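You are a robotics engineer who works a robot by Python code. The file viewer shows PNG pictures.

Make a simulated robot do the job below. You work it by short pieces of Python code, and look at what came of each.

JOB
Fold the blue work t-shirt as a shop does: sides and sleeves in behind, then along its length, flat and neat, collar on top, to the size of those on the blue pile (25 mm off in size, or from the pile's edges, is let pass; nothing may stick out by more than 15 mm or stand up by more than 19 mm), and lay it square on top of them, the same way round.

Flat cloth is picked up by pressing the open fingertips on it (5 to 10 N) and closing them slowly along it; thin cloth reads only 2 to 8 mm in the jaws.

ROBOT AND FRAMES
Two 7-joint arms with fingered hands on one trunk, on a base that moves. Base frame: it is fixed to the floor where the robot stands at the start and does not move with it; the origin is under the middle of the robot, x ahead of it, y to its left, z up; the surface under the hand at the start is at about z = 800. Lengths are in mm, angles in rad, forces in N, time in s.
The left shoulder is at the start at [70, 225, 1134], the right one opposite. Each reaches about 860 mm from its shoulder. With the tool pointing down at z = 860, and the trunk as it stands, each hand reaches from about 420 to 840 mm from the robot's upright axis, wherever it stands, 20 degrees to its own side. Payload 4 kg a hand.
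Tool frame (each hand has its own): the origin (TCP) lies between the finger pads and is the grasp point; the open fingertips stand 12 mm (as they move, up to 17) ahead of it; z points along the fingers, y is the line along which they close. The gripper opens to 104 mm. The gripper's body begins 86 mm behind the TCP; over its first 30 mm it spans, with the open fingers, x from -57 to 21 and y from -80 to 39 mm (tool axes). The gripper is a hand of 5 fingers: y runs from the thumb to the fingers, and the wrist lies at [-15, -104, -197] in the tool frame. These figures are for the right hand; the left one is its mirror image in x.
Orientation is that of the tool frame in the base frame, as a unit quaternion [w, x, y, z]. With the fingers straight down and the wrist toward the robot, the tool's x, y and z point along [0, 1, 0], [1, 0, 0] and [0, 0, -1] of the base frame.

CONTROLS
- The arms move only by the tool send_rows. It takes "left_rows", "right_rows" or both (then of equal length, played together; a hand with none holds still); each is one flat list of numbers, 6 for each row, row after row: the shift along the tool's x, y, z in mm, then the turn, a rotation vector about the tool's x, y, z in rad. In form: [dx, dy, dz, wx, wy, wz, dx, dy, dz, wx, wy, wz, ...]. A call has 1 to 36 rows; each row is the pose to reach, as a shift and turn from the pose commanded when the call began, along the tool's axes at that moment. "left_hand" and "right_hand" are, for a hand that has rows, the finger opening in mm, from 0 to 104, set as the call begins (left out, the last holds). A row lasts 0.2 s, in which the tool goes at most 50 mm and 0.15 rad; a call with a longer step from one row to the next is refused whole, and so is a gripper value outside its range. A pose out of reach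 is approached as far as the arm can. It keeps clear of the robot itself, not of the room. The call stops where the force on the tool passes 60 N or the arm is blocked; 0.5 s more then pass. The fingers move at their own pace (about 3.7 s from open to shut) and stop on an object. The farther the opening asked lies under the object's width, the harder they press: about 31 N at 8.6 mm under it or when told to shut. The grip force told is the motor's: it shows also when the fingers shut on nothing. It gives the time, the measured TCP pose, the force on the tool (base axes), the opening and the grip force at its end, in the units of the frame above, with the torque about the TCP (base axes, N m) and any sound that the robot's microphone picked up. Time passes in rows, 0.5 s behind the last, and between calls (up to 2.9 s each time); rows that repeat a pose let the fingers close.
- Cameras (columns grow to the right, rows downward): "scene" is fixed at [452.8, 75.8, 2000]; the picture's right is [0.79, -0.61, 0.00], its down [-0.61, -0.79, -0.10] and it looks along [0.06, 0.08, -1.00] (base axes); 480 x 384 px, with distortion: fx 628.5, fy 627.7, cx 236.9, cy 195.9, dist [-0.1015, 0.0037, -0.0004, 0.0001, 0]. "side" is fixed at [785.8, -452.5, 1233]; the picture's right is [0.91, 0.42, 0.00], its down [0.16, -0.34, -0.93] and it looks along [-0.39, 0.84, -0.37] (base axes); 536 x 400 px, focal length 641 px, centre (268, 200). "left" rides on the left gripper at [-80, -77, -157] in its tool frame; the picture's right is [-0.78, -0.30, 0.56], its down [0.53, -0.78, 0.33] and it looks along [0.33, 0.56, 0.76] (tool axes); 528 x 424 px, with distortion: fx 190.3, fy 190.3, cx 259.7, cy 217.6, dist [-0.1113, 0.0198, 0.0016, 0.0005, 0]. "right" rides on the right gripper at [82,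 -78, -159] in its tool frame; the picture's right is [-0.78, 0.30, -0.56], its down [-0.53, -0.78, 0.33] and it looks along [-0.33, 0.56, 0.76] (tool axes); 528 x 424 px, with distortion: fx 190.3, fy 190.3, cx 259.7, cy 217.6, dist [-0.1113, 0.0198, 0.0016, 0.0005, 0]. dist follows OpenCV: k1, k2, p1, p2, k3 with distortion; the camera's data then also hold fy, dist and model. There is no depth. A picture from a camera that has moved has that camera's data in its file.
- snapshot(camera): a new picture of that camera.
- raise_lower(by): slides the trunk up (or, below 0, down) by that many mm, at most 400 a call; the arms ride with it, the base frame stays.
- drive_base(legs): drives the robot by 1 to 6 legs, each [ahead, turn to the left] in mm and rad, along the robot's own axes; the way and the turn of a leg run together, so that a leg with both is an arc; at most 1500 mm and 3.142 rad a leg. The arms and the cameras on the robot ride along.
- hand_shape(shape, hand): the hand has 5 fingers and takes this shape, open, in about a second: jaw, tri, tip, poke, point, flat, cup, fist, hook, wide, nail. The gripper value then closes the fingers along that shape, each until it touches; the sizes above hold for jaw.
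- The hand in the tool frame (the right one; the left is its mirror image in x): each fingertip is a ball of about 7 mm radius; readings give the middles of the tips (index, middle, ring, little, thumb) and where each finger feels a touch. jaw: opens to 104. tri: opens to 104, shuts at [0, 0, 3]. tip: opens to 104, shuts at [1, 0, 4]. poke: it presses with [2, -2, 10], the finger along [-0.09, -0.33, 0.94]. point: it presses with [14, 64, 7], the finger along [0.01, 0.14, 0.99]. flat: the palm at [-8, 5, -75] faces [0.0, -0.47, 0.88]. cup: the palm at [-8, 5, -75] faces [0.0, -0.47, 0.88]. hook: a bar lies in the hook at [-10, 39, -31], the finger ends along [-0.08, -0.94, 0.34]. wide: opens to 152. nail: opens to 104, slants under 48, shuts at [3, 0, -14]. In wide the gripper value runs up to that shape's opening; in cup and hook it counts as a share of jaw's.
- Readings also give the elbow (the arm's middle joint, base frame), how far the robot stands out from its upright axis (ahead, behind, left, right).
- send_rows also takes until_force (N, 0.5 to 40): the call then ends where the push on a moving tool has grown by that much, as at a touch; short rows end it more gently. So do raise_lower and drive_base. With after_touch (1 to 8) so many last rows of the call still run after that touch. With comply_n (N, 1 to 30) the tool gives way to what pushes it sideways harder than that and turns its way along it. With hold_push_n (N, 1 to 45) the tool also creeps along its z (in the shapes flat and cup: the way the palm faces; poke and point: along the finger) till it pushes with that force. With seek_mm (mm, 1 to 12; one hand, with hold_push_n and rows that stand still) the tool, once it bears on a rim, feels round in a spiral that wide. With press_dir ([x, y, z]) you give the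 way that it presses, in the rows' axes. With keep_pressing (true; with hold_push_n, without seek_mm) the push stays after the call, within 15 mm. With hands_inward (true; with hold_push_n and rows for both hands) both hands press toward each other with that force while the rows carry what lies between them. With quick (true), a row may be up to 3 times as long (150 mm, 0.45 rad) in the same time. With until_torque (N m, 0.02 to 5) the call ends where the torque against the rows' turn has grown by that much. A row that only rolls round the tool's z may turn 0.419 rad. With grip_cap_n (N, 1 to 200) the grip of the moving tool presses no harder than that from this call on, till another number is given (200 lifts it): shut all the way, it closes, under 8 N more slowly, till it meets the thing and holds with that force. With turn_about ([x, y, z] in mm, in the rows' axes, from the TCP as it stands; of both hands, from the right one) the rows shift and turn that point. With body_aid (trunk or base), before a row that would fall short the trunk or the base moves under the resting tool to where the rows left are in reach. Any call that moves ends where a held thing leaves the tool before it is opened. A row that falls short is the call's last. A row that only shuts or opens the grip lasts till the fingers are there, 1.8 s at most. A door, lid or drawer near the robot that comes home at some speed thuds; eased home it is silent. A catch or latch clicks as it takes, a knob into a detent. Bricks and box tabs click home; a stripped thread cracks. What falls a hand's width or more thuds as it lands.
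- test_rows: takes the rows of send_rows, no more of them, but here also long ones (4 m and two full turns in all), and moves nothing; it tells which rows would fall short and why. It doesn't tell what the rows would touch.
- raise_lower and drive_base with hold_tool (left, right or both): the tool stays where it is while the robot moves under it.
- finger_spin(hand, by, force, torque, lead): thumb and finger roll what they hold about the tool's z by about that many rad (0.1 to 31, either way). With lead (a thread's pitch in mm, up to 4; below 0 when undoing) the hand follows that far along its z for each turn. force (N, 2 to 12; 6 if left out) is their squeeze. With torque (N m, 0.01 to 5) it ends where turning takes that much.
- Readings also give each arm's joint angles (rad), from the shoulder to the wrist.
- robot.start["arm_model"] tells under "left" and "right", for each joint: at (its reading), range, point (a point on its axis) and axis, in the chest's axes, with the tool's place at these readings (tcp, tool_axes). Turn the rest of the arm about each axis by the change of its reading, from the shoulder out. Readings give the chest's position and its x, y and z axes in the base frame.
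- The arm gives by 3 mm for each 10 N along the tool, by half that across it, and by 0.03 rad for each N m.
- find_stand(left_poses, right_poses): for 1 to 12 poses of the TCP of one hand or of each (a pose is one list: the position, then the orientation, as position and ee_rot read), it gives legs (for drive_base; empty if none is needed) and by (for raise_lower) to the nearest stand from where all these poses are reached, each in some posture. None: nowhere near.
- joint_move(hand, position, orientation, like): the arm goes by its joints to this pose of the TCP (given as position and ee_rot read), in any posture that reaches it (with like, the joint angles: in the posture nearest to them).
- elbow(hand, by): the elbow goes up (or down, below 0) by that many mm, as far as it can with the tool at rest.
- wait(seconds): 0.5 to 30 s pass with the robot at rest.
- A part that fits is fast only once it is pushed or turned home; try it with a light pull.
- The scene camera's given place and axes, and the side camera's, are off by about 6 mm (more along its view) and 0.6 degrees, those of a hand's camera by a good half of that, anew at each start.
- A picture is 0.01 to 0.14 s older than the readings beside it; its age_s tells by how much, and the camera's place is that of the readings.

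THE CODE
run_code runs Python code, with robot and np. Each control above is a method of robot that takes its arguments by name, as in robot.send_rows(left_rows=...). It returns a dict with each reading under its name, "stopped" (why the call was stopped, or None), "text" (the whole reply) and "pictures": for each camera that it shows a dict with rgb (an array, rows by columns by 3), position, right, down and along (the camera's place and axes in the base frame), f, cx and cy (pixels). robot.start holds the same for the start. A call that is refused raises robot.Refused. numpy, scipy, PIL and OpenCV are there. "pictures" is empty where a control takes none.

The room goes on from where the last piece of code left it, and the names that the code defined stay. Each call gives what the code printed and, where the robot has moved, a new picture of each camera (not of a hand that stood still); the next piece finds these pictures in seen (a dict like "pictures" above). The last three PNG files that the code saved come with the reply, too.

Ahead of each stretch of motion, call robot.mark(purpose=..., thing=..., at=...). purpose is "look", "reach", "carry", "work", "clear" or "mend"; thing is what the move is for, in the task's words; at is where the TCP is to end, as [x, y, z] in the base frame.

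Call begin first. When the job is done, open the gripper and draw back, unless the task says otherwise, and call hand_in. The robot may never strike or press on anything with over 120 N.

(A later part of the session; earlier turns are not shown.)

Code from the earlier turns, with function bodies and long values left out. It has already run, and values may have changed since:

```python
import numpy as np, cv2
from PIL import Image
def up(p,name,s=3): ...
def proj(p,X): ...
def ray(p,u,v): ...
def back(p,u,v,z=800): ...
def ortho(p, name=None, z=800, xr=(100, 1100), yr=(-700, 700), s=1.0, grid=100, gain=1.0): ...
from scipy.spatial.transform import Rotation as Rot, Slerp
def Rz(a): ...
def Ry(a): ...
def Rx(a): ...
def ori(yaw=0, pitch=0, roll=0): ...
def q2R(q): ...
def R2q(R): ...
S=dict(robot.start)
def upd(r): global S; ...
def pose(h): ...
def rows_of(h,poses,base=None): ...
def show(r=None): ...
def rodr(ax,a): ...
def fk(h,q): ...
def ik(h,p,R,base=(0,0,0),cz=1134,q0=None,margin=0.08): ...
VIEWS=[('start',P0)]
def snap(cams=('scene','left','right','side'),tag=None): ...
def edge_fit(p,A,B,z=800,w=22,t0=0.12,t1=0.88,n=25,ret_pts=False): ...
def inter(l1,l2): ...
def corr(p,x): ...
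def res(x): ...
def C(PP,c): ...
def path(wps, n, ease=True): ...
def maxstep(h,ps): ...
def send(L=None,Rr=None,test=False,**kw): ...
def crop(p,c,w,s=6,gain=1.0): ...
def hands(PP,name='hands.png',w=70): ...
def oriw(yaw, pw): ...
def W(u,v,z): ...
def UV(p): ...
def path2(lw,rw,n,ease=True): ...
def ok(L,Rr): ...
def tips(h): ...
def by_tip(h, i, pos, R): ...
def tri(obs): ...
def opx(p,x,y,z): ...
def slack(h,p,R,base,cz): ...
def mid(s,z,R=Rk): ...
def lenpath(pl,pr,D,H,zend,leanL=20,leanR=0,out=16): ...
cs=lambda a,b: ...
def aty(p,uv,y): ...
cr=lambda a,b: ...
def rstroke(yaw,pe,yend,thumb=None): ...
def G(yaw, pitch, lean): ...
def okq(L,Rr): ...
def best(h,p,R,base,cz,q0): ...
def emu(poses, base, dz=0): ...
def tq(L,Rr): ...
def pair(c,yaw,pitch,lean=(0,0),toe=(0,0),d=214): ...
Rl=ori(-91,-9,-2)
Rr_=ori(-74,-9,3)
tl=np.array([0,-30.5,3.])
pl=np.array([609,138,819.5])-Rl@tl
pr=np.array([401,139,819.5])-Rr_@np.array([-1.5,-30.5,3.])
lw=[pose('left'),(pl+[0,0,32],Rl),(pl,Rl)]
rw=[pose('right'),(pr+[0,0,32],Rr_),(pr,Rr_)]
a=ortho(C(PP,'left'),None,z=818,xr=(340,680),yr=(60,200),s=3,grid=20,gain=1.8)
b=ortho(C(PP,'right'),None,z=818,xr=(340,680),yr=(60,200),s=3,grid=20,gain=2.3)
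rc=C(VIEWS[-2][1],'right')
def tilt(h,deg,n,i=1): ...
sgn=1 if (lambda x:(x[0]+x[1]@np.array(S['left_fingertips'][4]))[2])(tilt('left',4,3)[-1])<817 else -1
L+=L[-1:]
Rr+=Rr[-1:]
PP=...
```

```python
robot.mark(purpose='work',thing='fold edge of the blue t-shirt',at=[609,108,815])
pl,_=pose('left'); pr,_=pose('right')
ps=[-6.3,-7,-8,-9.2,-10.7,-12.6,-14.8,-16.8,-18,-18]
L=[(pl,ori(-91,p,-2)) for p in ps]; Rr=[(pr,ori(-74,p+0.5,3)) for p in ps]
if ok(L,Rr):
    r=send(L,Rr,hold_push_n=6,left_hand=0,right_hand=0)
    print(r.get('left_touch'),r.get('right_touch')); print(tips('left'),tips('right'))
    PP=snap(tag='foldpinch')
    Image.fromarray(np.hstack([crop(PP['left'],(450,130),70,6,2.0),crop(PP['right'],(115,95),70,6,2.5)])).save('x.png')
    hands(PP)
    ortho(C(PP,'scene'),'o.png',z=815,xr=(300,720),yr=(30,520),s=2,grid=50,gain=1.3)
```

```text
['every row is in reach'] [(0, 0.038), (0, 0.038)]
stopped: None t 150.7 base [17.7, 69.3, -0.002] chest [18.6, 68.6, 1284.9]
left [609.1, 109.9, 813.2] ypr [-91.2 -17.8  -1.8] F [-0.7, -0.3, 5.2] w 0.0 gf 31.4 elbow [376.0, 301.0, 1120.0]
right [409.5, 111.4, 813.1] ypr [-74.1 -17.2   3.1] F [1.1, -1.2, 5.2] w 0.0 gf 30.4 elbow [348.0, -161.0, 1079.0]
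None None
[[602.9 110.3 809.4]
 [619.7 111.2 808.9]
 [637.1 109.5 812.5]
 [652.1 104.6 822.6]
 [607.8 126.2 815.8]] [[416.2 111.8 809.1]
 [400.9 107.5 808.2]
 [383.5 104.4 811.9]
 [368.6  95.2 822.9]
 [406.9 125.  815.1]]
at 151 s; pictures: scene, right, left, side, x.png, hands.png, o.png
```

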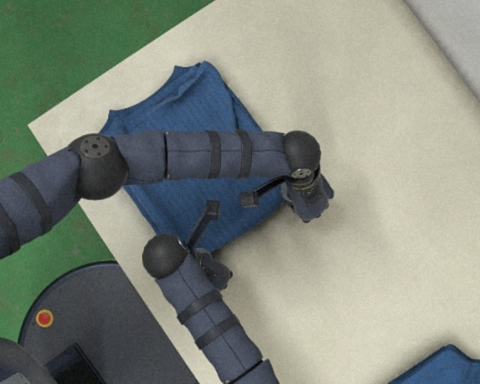

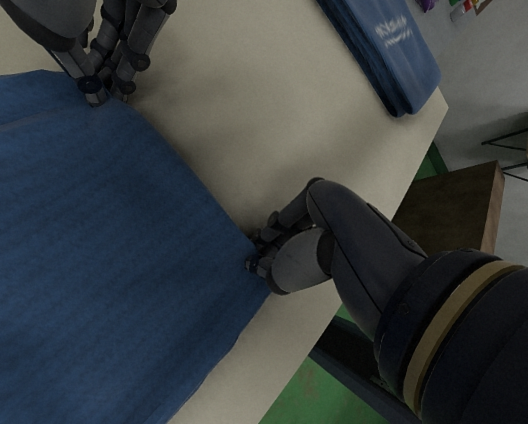

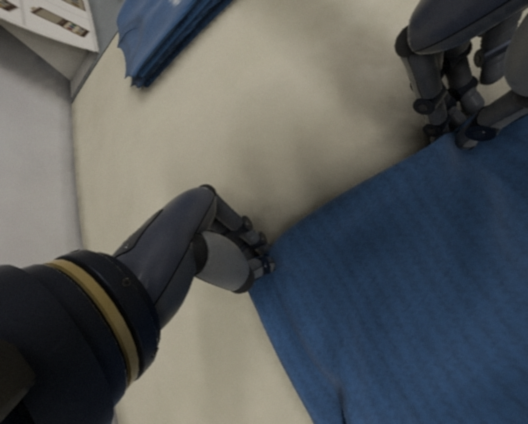

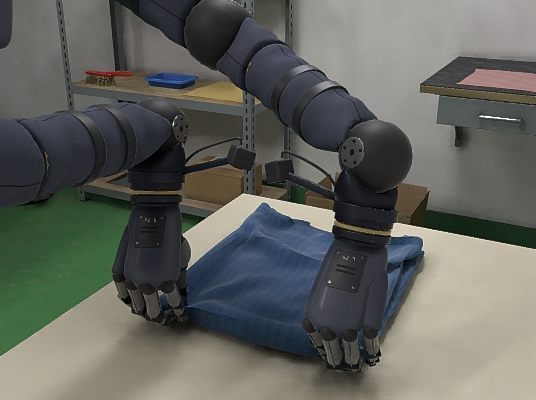

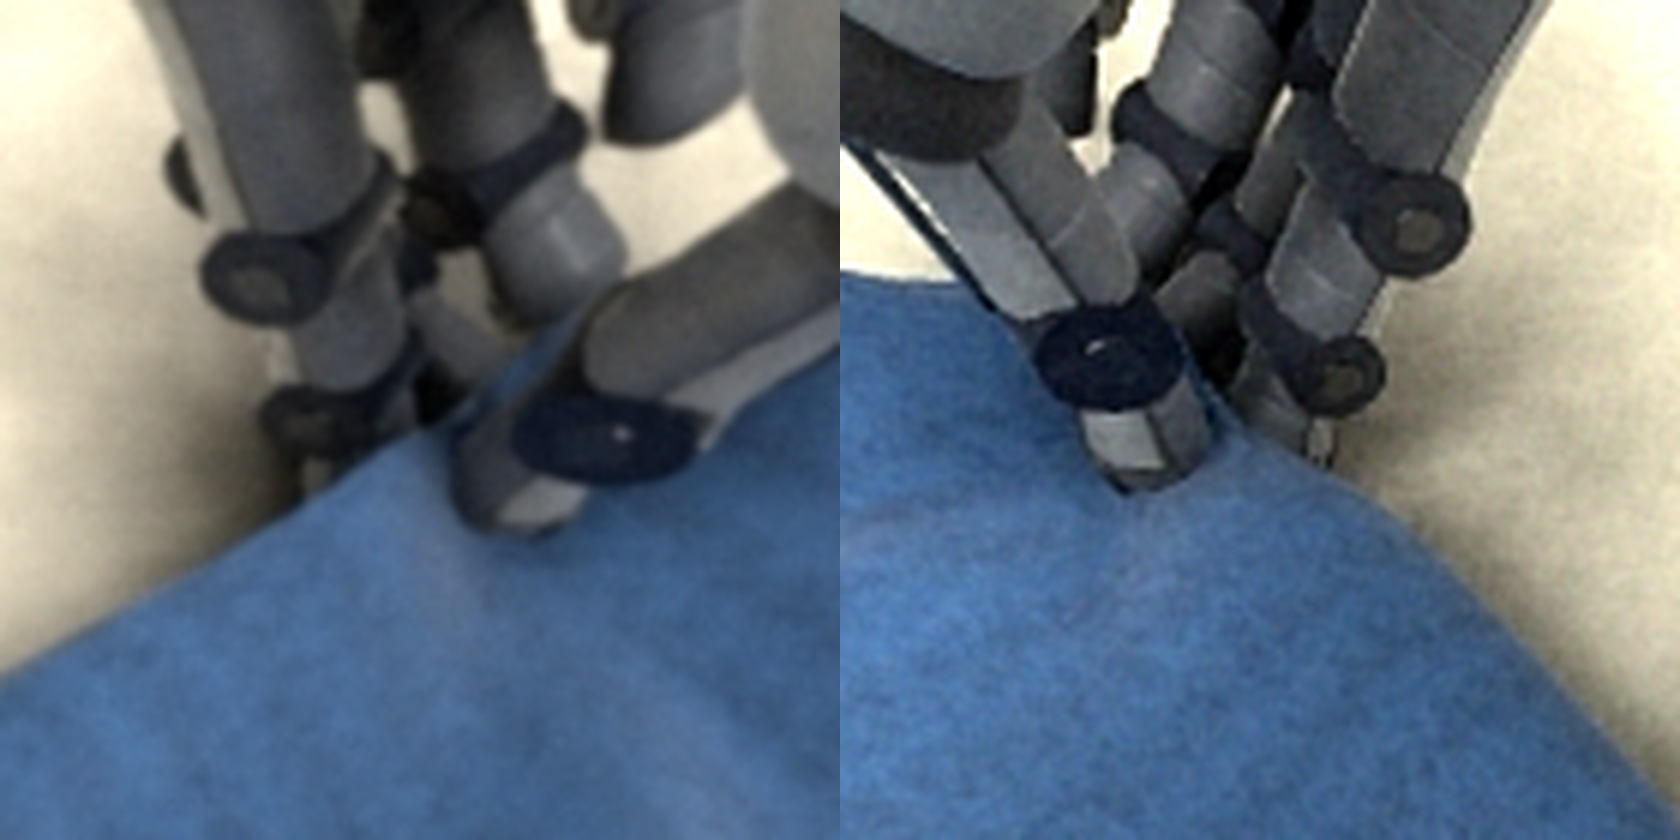

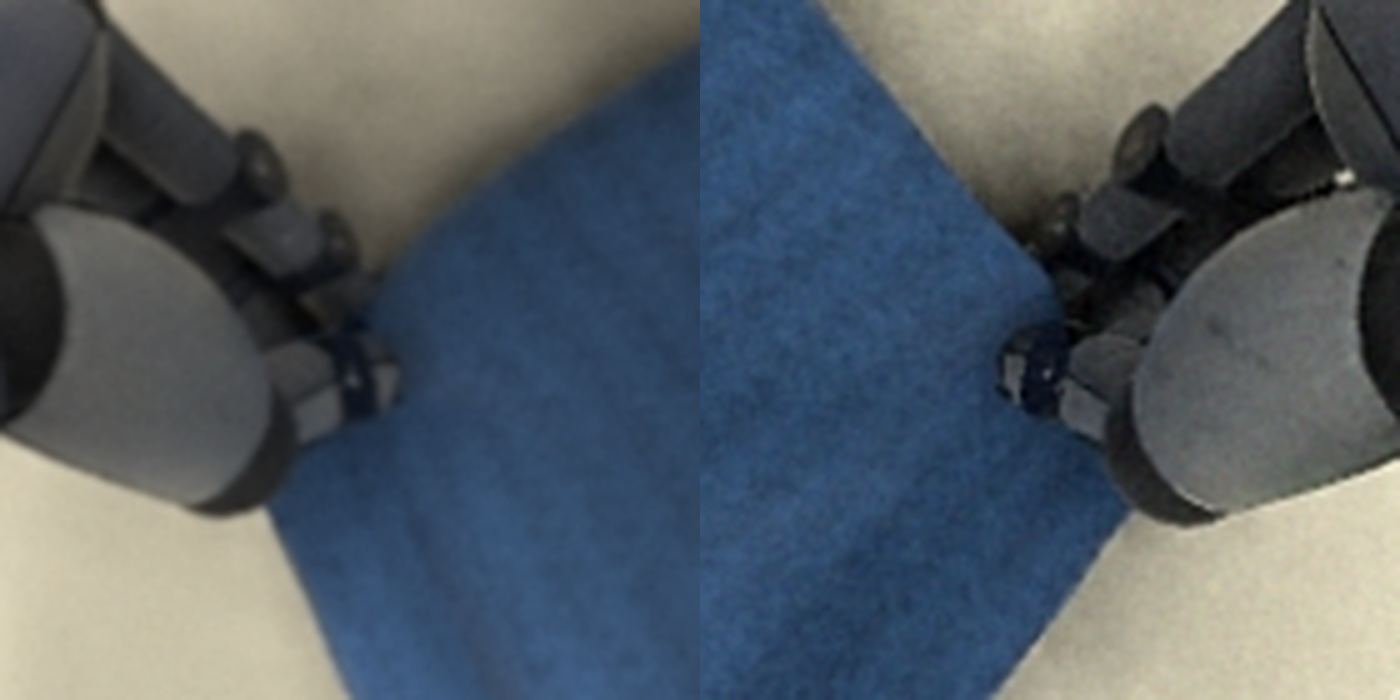

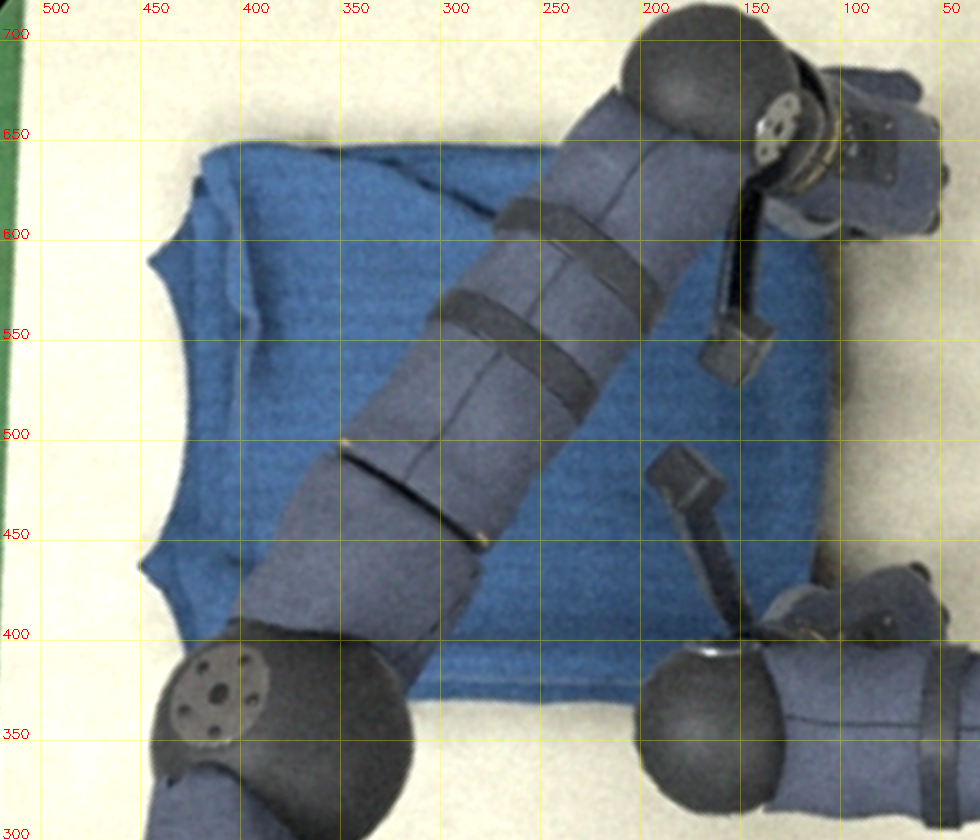

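```python
robot.mark(purpose='carry',thing='folded blue t-shirt',at=[615,70,900])
pl,Rl=pose('left'); pr,Rr_=pose('right')
c0=(pl+pr)/2; dvec=pl-pr; print(c0,dvec)
def rig(c,dyaw,pitch,toe=17,lean=(2,3),d=None):
    e=Rz(dyaw)@np.array([dvec[0],dvec[1],0.]); 
    if d: e=e/np.linalg.norm(e)*d
    c=np.array(c,float)
    return (c+e/2,ori(-91+dyaw,pitch,-lean[0])),(c-e/2,ori(-91+toe+dyaw,pitch,lean[1]))
W_=[rig(c0+[0,-5,20],0,-19),rig([514,72,900],0,-20)]
L,Rr=path2([pose('left')]+[w[0] for w in W_],[pose('right')]+[w[1] for w in W_],10)
if ok(L,Rr):
    r=send(L,Rr)
    PP=snap(tag='lift1')
    Image.fromarray(np.hstack([crop(PP['left'],(450,130),70,6,2.0),crop(PP['right'],(115,95),70,6,2.5)])).save('x.png')
    Image.fromarray(crop(PP['side'],(280,270),130,4,1.3)).save('side.png')
```

```text
[509.3  110.65 813.15] [ 1.996e+02 -1.500e+00  1.000e-01]
['every row is in reach'] [(np.float64(11.9), 0.009), (np.float64(11.9), 0.013)]
stopped: None t 153.8 base [17.7, 69.3, -0.002] chest [19.7, 68.4, 1284.1]
left [613.8, 70.7, 897.0] ypr [-91.4 -19.8  -2.4] F [-0.6, -3.5, -1.3] w 0.0 gf 31.4 elbow [393.0, 290.0, 1154.0]
right [414.9, 72.5, 898.4] ypr [-74.1 -19.6   2.6] F [-0.4, 1.1, -0.8] w 0.0 gf 31.0 elbow [364.0, -213.0, 1109.0]
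at 155 s; pictures: scene, right, left, side, x.png, side.png
```

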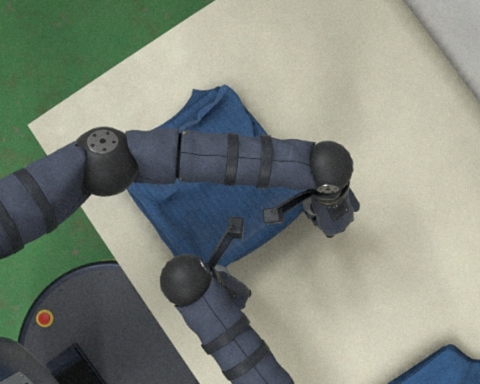

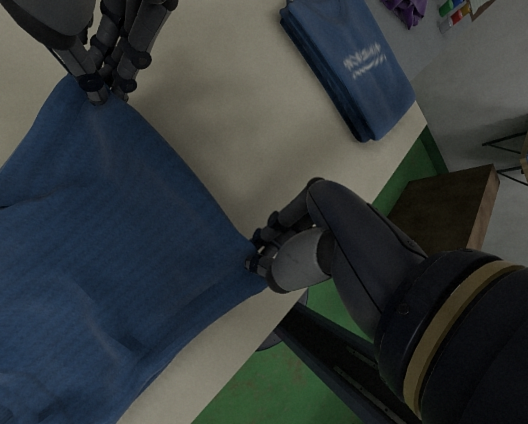

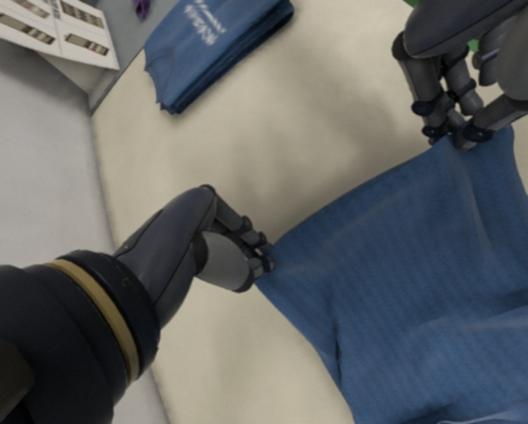

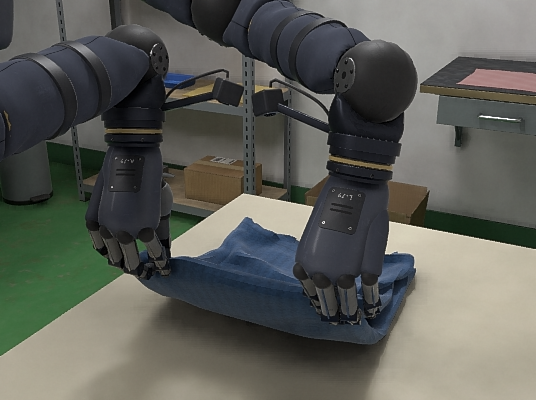

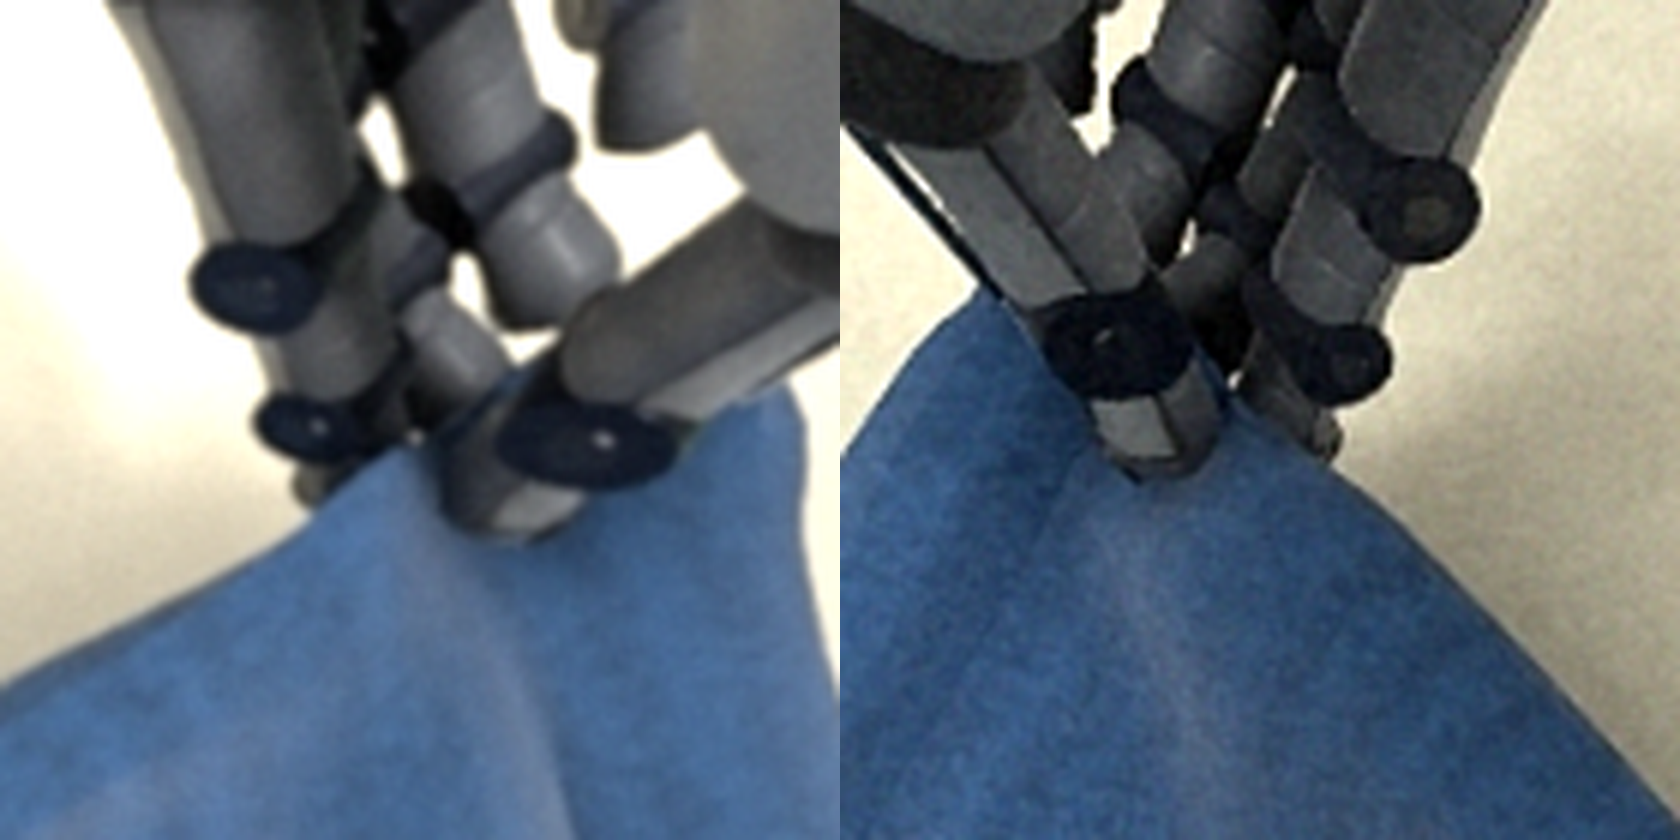

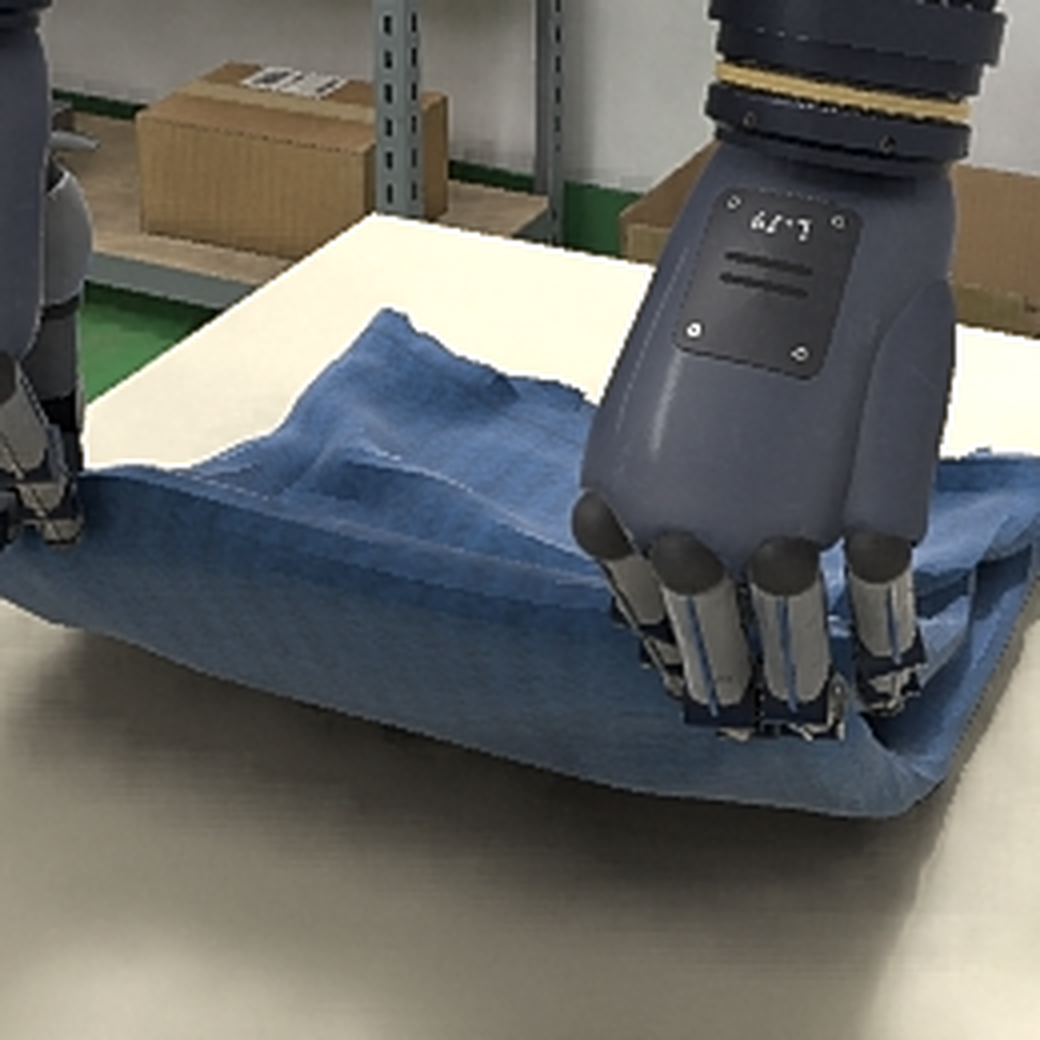

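```python
ortho(C(PP,'scene'),'o.png',z=815,xr=(300,720),yr=(0,490),s=2,grid=50,gain=1.5)
up(PP['side'],'side.png',3)
print(tips('left'),tips('right'))
```

```text
[[607.5  71.2 893.3]
 [625.5  72.  892.4]
 [641.8  70.4 896. ]
 [656.9  65.1 905.8]
 [611.5  85.4 900.1]] [[421.5  73.  894.3]
 [403.5  70.6 892.7]
 [388.9  65.5 897.4]
 [374.3  55.8 908.3]
 [412.6  86.9 900. ]]
at 155 s; pictures: o.png, side.png
```

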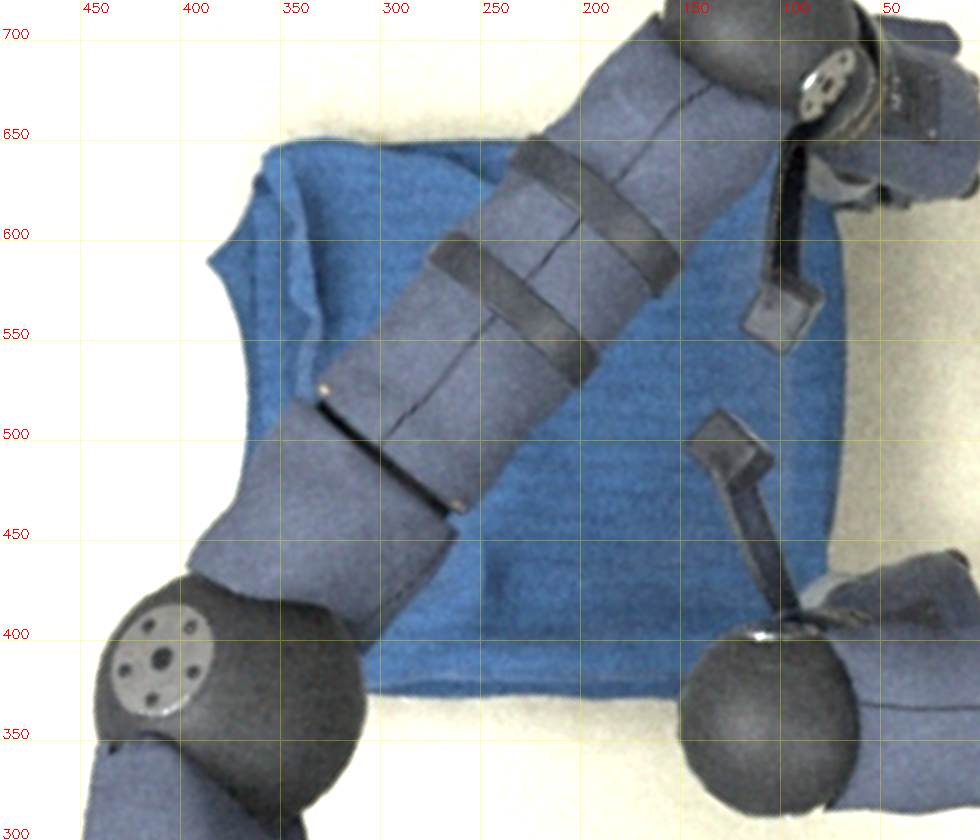

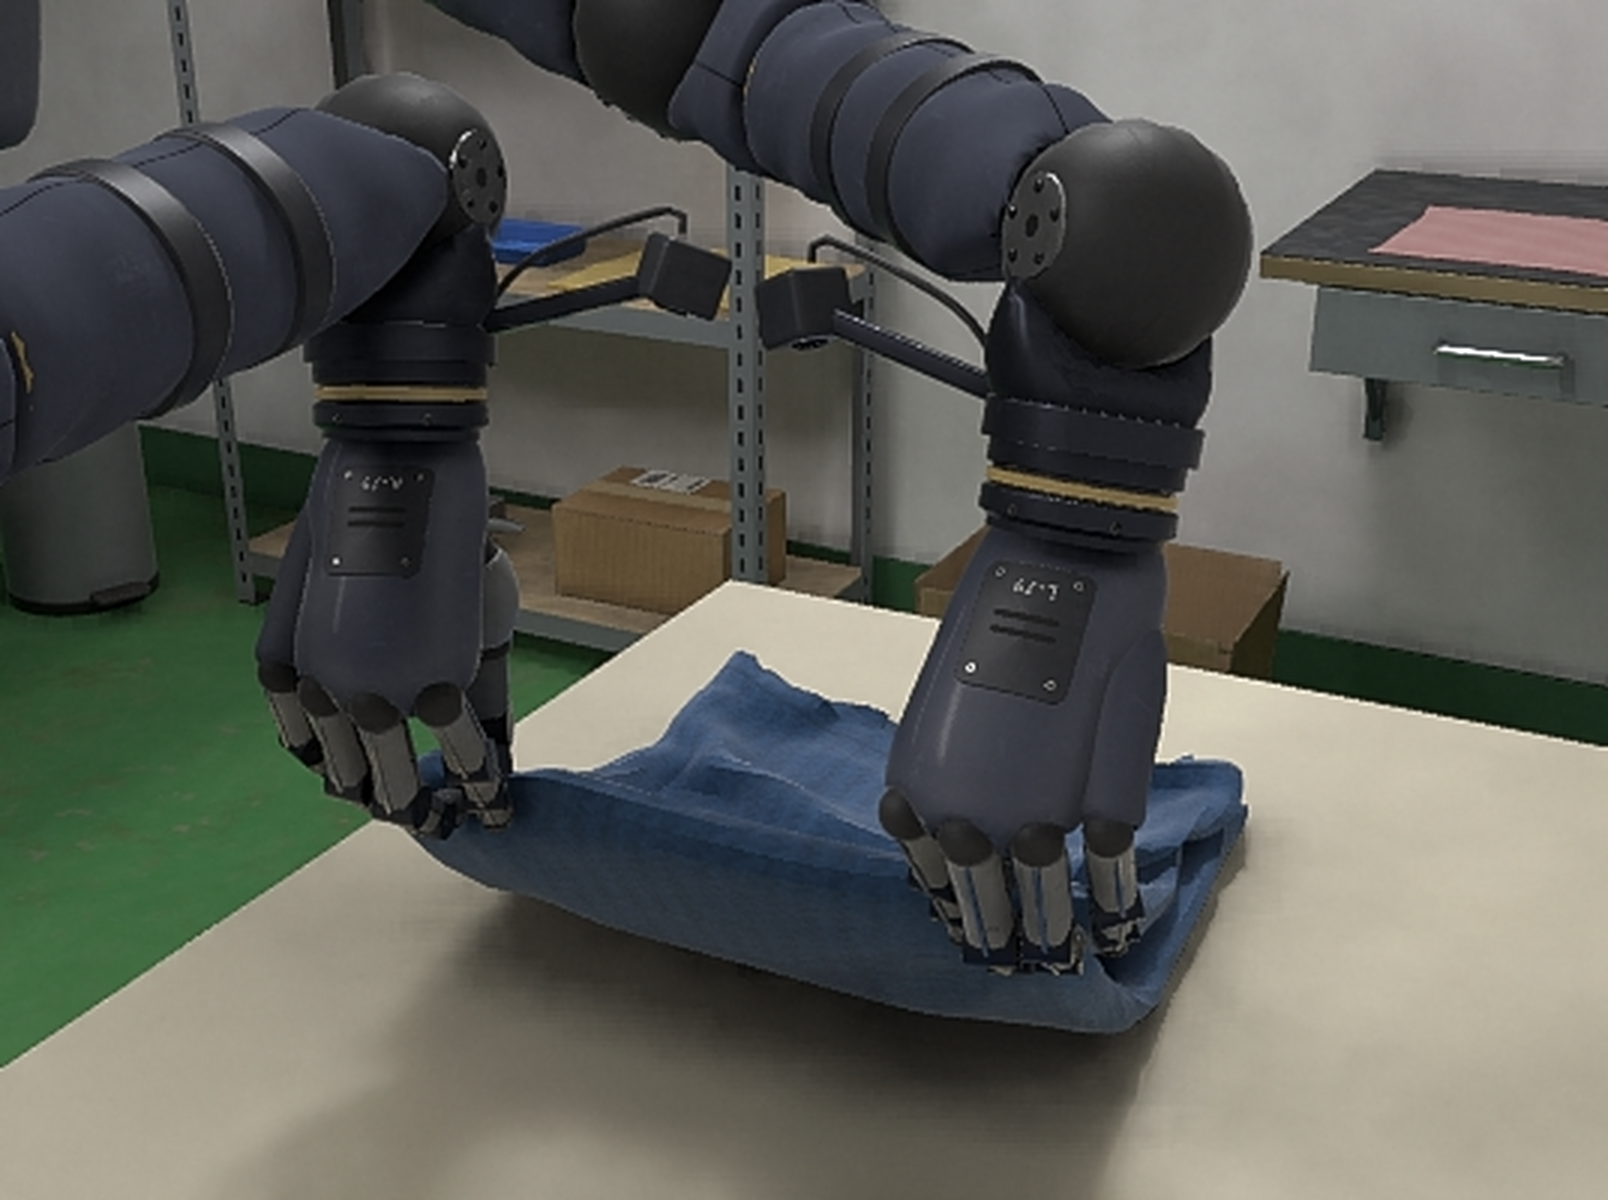

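```python
robot.mark(purpose='carry',thing='folded blue t-shirt',at=[640,10,1200])
W_=[rig([526,35,975],0,-16),rig([540,15,1040],2,-13)]
L,Rr=path2([pose('left')]+[w[0] for w in W_],[pose('right')]+[w[1] for w in W_],12)
if ok(L,Rr):
    r=send(L,Rr)
    PP=snap(tag='lift2')
    up(PP['side'],'side1.png',2)
```

```text
['every row is in reach'] [(np.float64(16.0), 0.014), (np.float64(16.1), 0.014)]
stopped: None t 157.5 base [17.7, 69.3, -0.002] chest [19.7, 68.7, 1285.4]
left [639.9, 18.9, 1039.9] ypr [-88.7 -13.   -1.8] F [-1.4, -0.8, -0.9] w 0.0 gf 30.5 elbow [415.0, 266.0, 1232.0]
right [440.4, 10.9, 1039.0] ypr [-72.1 -13.6   3. ] F [-1.4, 0.7, -1.3] w 0.0 gf 31.2 elbow [406.0, -250.0, 1310.0]
at 158 s; pictures: scene, right, left, side, side1.png
```

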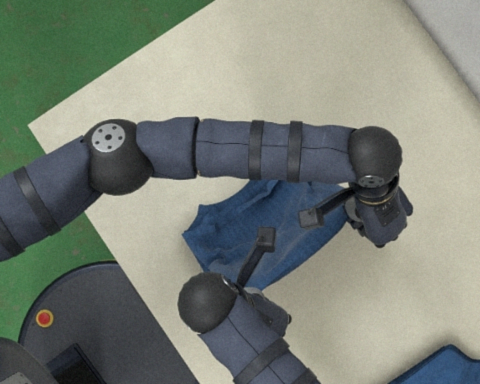

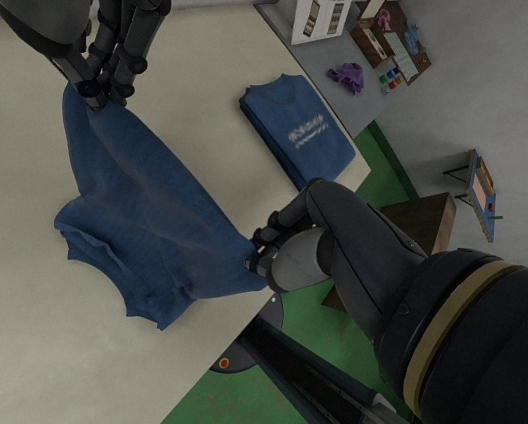

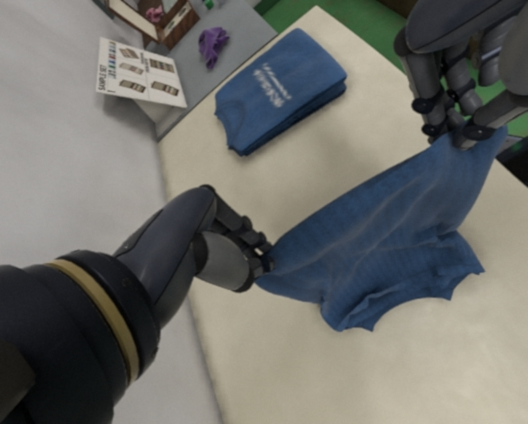

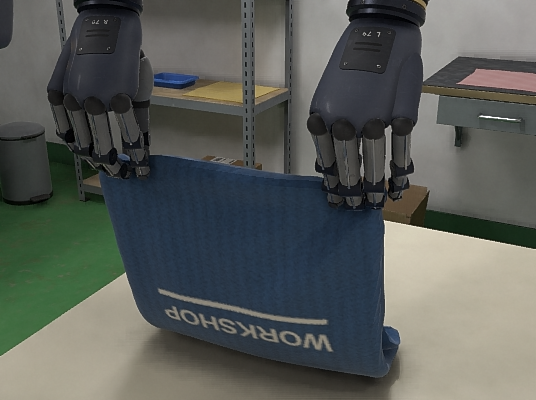

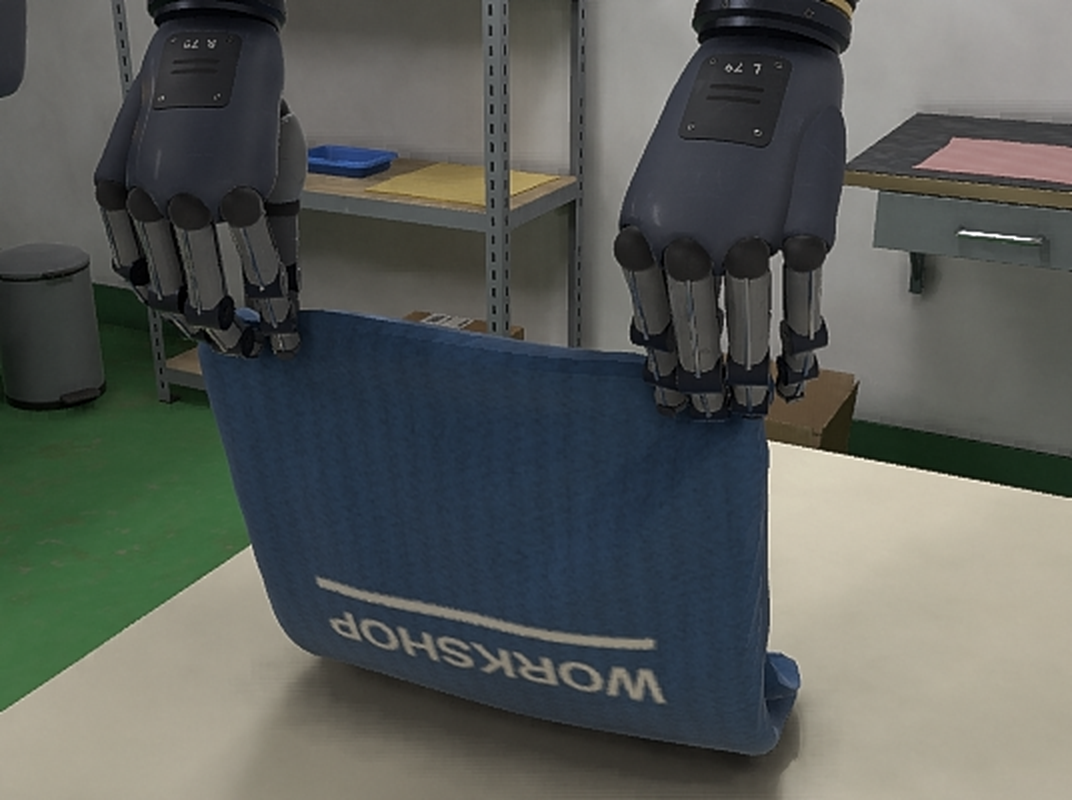

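```python
r=upd(robot.raise_lower(by=155)); show(r)
PP=snap(tag='hang')
up(PP['side'],'side1.png',2)
Image.fromarray(np.hstack([crop(PP['left'],(385,230),150,3,1.8),crop(PP['right'],(165,210),150,3,2.3)])).save('x.png')
```

```text
stopped: None t 160.5 base [17.7, 69.3, -0.002] chest [20.4, 68.4, 1440.1]
left [640.2, 17.9, 1193.8] ypr [-88.7 -13.   -1.8] F [-0.4, -1.1, 0.0] w 0.0 gf 30.9 elbow [414.0, 266.0, 1386.0]
right [441.3, 10.9, 1193.2] ypr [-72.1 -13.6   3. ] F [1.0, 0.6, -0.5] w 0.0 gf 30.6 elbow [406.0, -249.0, 1466.0]
at 162 s; pictures: scene, right, left, side, side1.png, x.png
```

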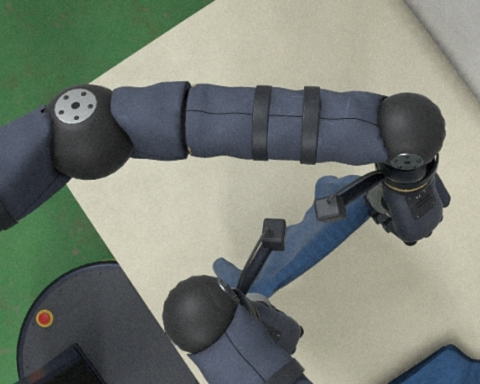

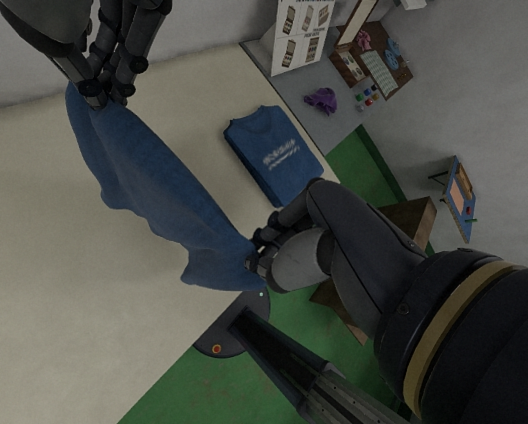

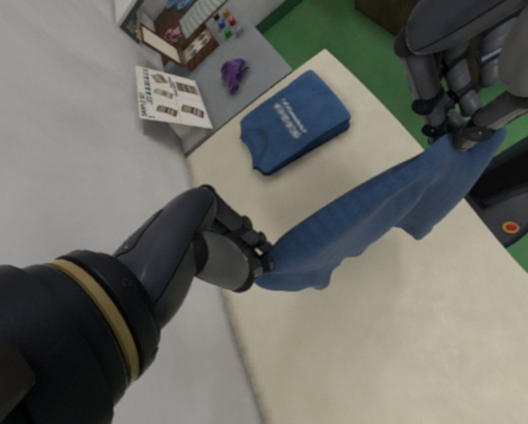

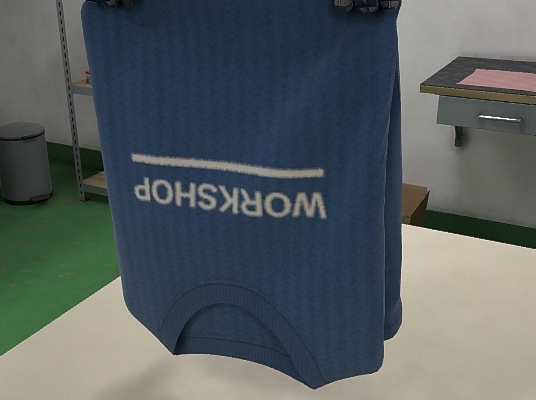

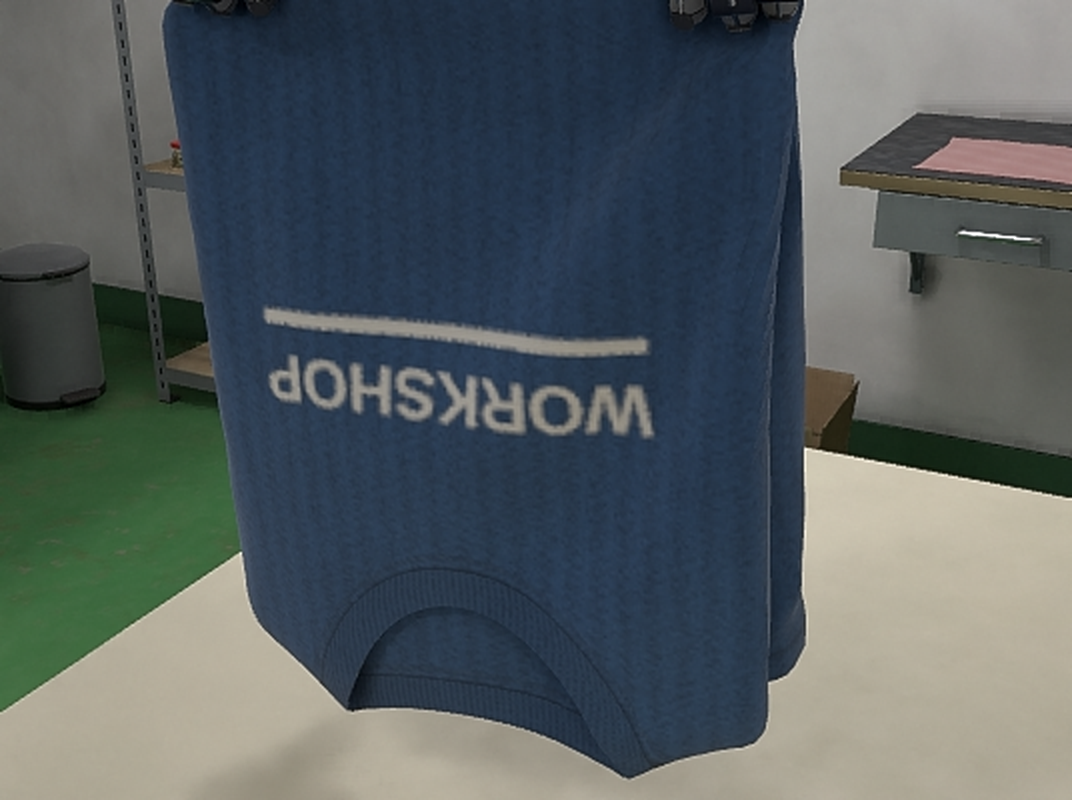

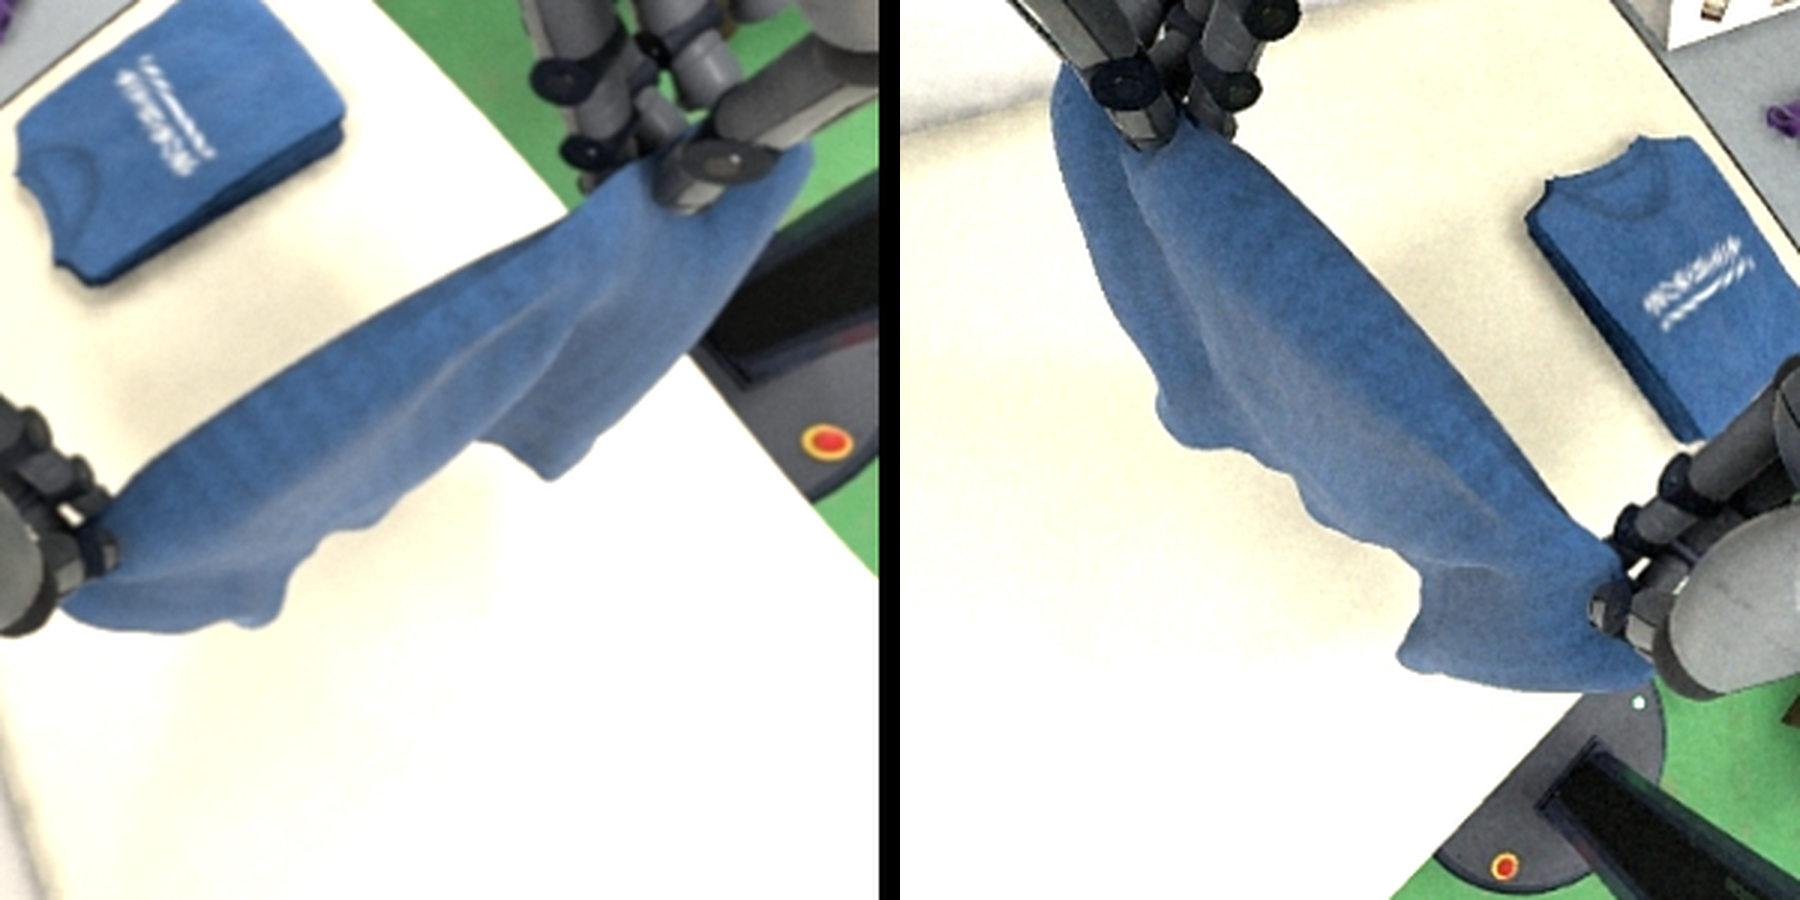

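```python
sd=C(PP,'side')
for y in (0,15,30):
    print(y,[tuple(aty(sd,uv,y)) for uv in ((175.5,354.5),(314.5,388),(127,308),(381,371),(132,156.5),(324,172.5))])
for y in (45,60,75): print('hem',y,aty(sd,(400,333),y))
print(tips('left')[[0,4]],tips('right')[[0,4]])
ims=[]
tg={t:d for t,d in VIEWS}
for t in ('lift1','lift2','hang'):
    for c in ('left','right'):
        ims.append(ortho(C(tg[t],c),None,z=839,xr=(300,740),yr=(-600,-240),s=1.5,grid=50,gain=1.6 if c=='left' else 2.2))
Image.fromarray(np.vstack([np.hstack(ims[0::2]),np.hstack(ims[1::2])])).save('o.png')
```

```text
0 [(np.float64(480.0), np.float64(-0.0), np.float64(846.0)), (np.float64(629.0), np.float64(0.0), np.float64(854.0)), (np.float64(425.0), np.float64(0.0), np.float64(886.0)), (np.float64(688.0), np.float64(0.0), np.float64(891.0)), (np.float64(447.0), np.float64(0.0), np.float64(1050.0)), (np.float64(630.0), np.float64(0.0), np.float64(1062.0))]
15 [(np.float64(470.0), np.float64(15.0), np.float64(834.0)), (np.float64(624.0), np.float64(15.0), np.float64(842.0)), (np.float64(413.0), np.float64(15.0), np.float64(875.0)), (np.float64(685.0), np.float64(15.0), np.float64(880.0)), (np.float64(435.0), np.float64(15.0), np.float64(1044.0)), (np.float64(625.0), np.float64(15.0), np.float64(1057.0))]
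30 [(np.float64(460.0), np.float64(30.0), np.float64(821.0)), (np.float64(618.0), np.float64(30.0), np.float64(829.0)), (np.float64(401.0), np.float64(30.0), np.float64(863.0)), (np.float64(682.0), np.float64(30.0), np.float64(869.0)), (np.float64(424.0), np.float64(30.0), np.float64(1038.0)), (np.float64(620.0), np.float64(30.0), np.float64(1051.0))]
hem 45 [693.  45. 904.]
hem 60 [690.  60. 894.]
hem 75 [687.  75. 884.]
[[ 634.6   16.9 1189.4]
 [ 637.6   31.3 1195. ]] [[ 448.    11.2 1189.3]
 [ 439.3   23.  1195. ]]
at 162 s; pictures: o.png
```

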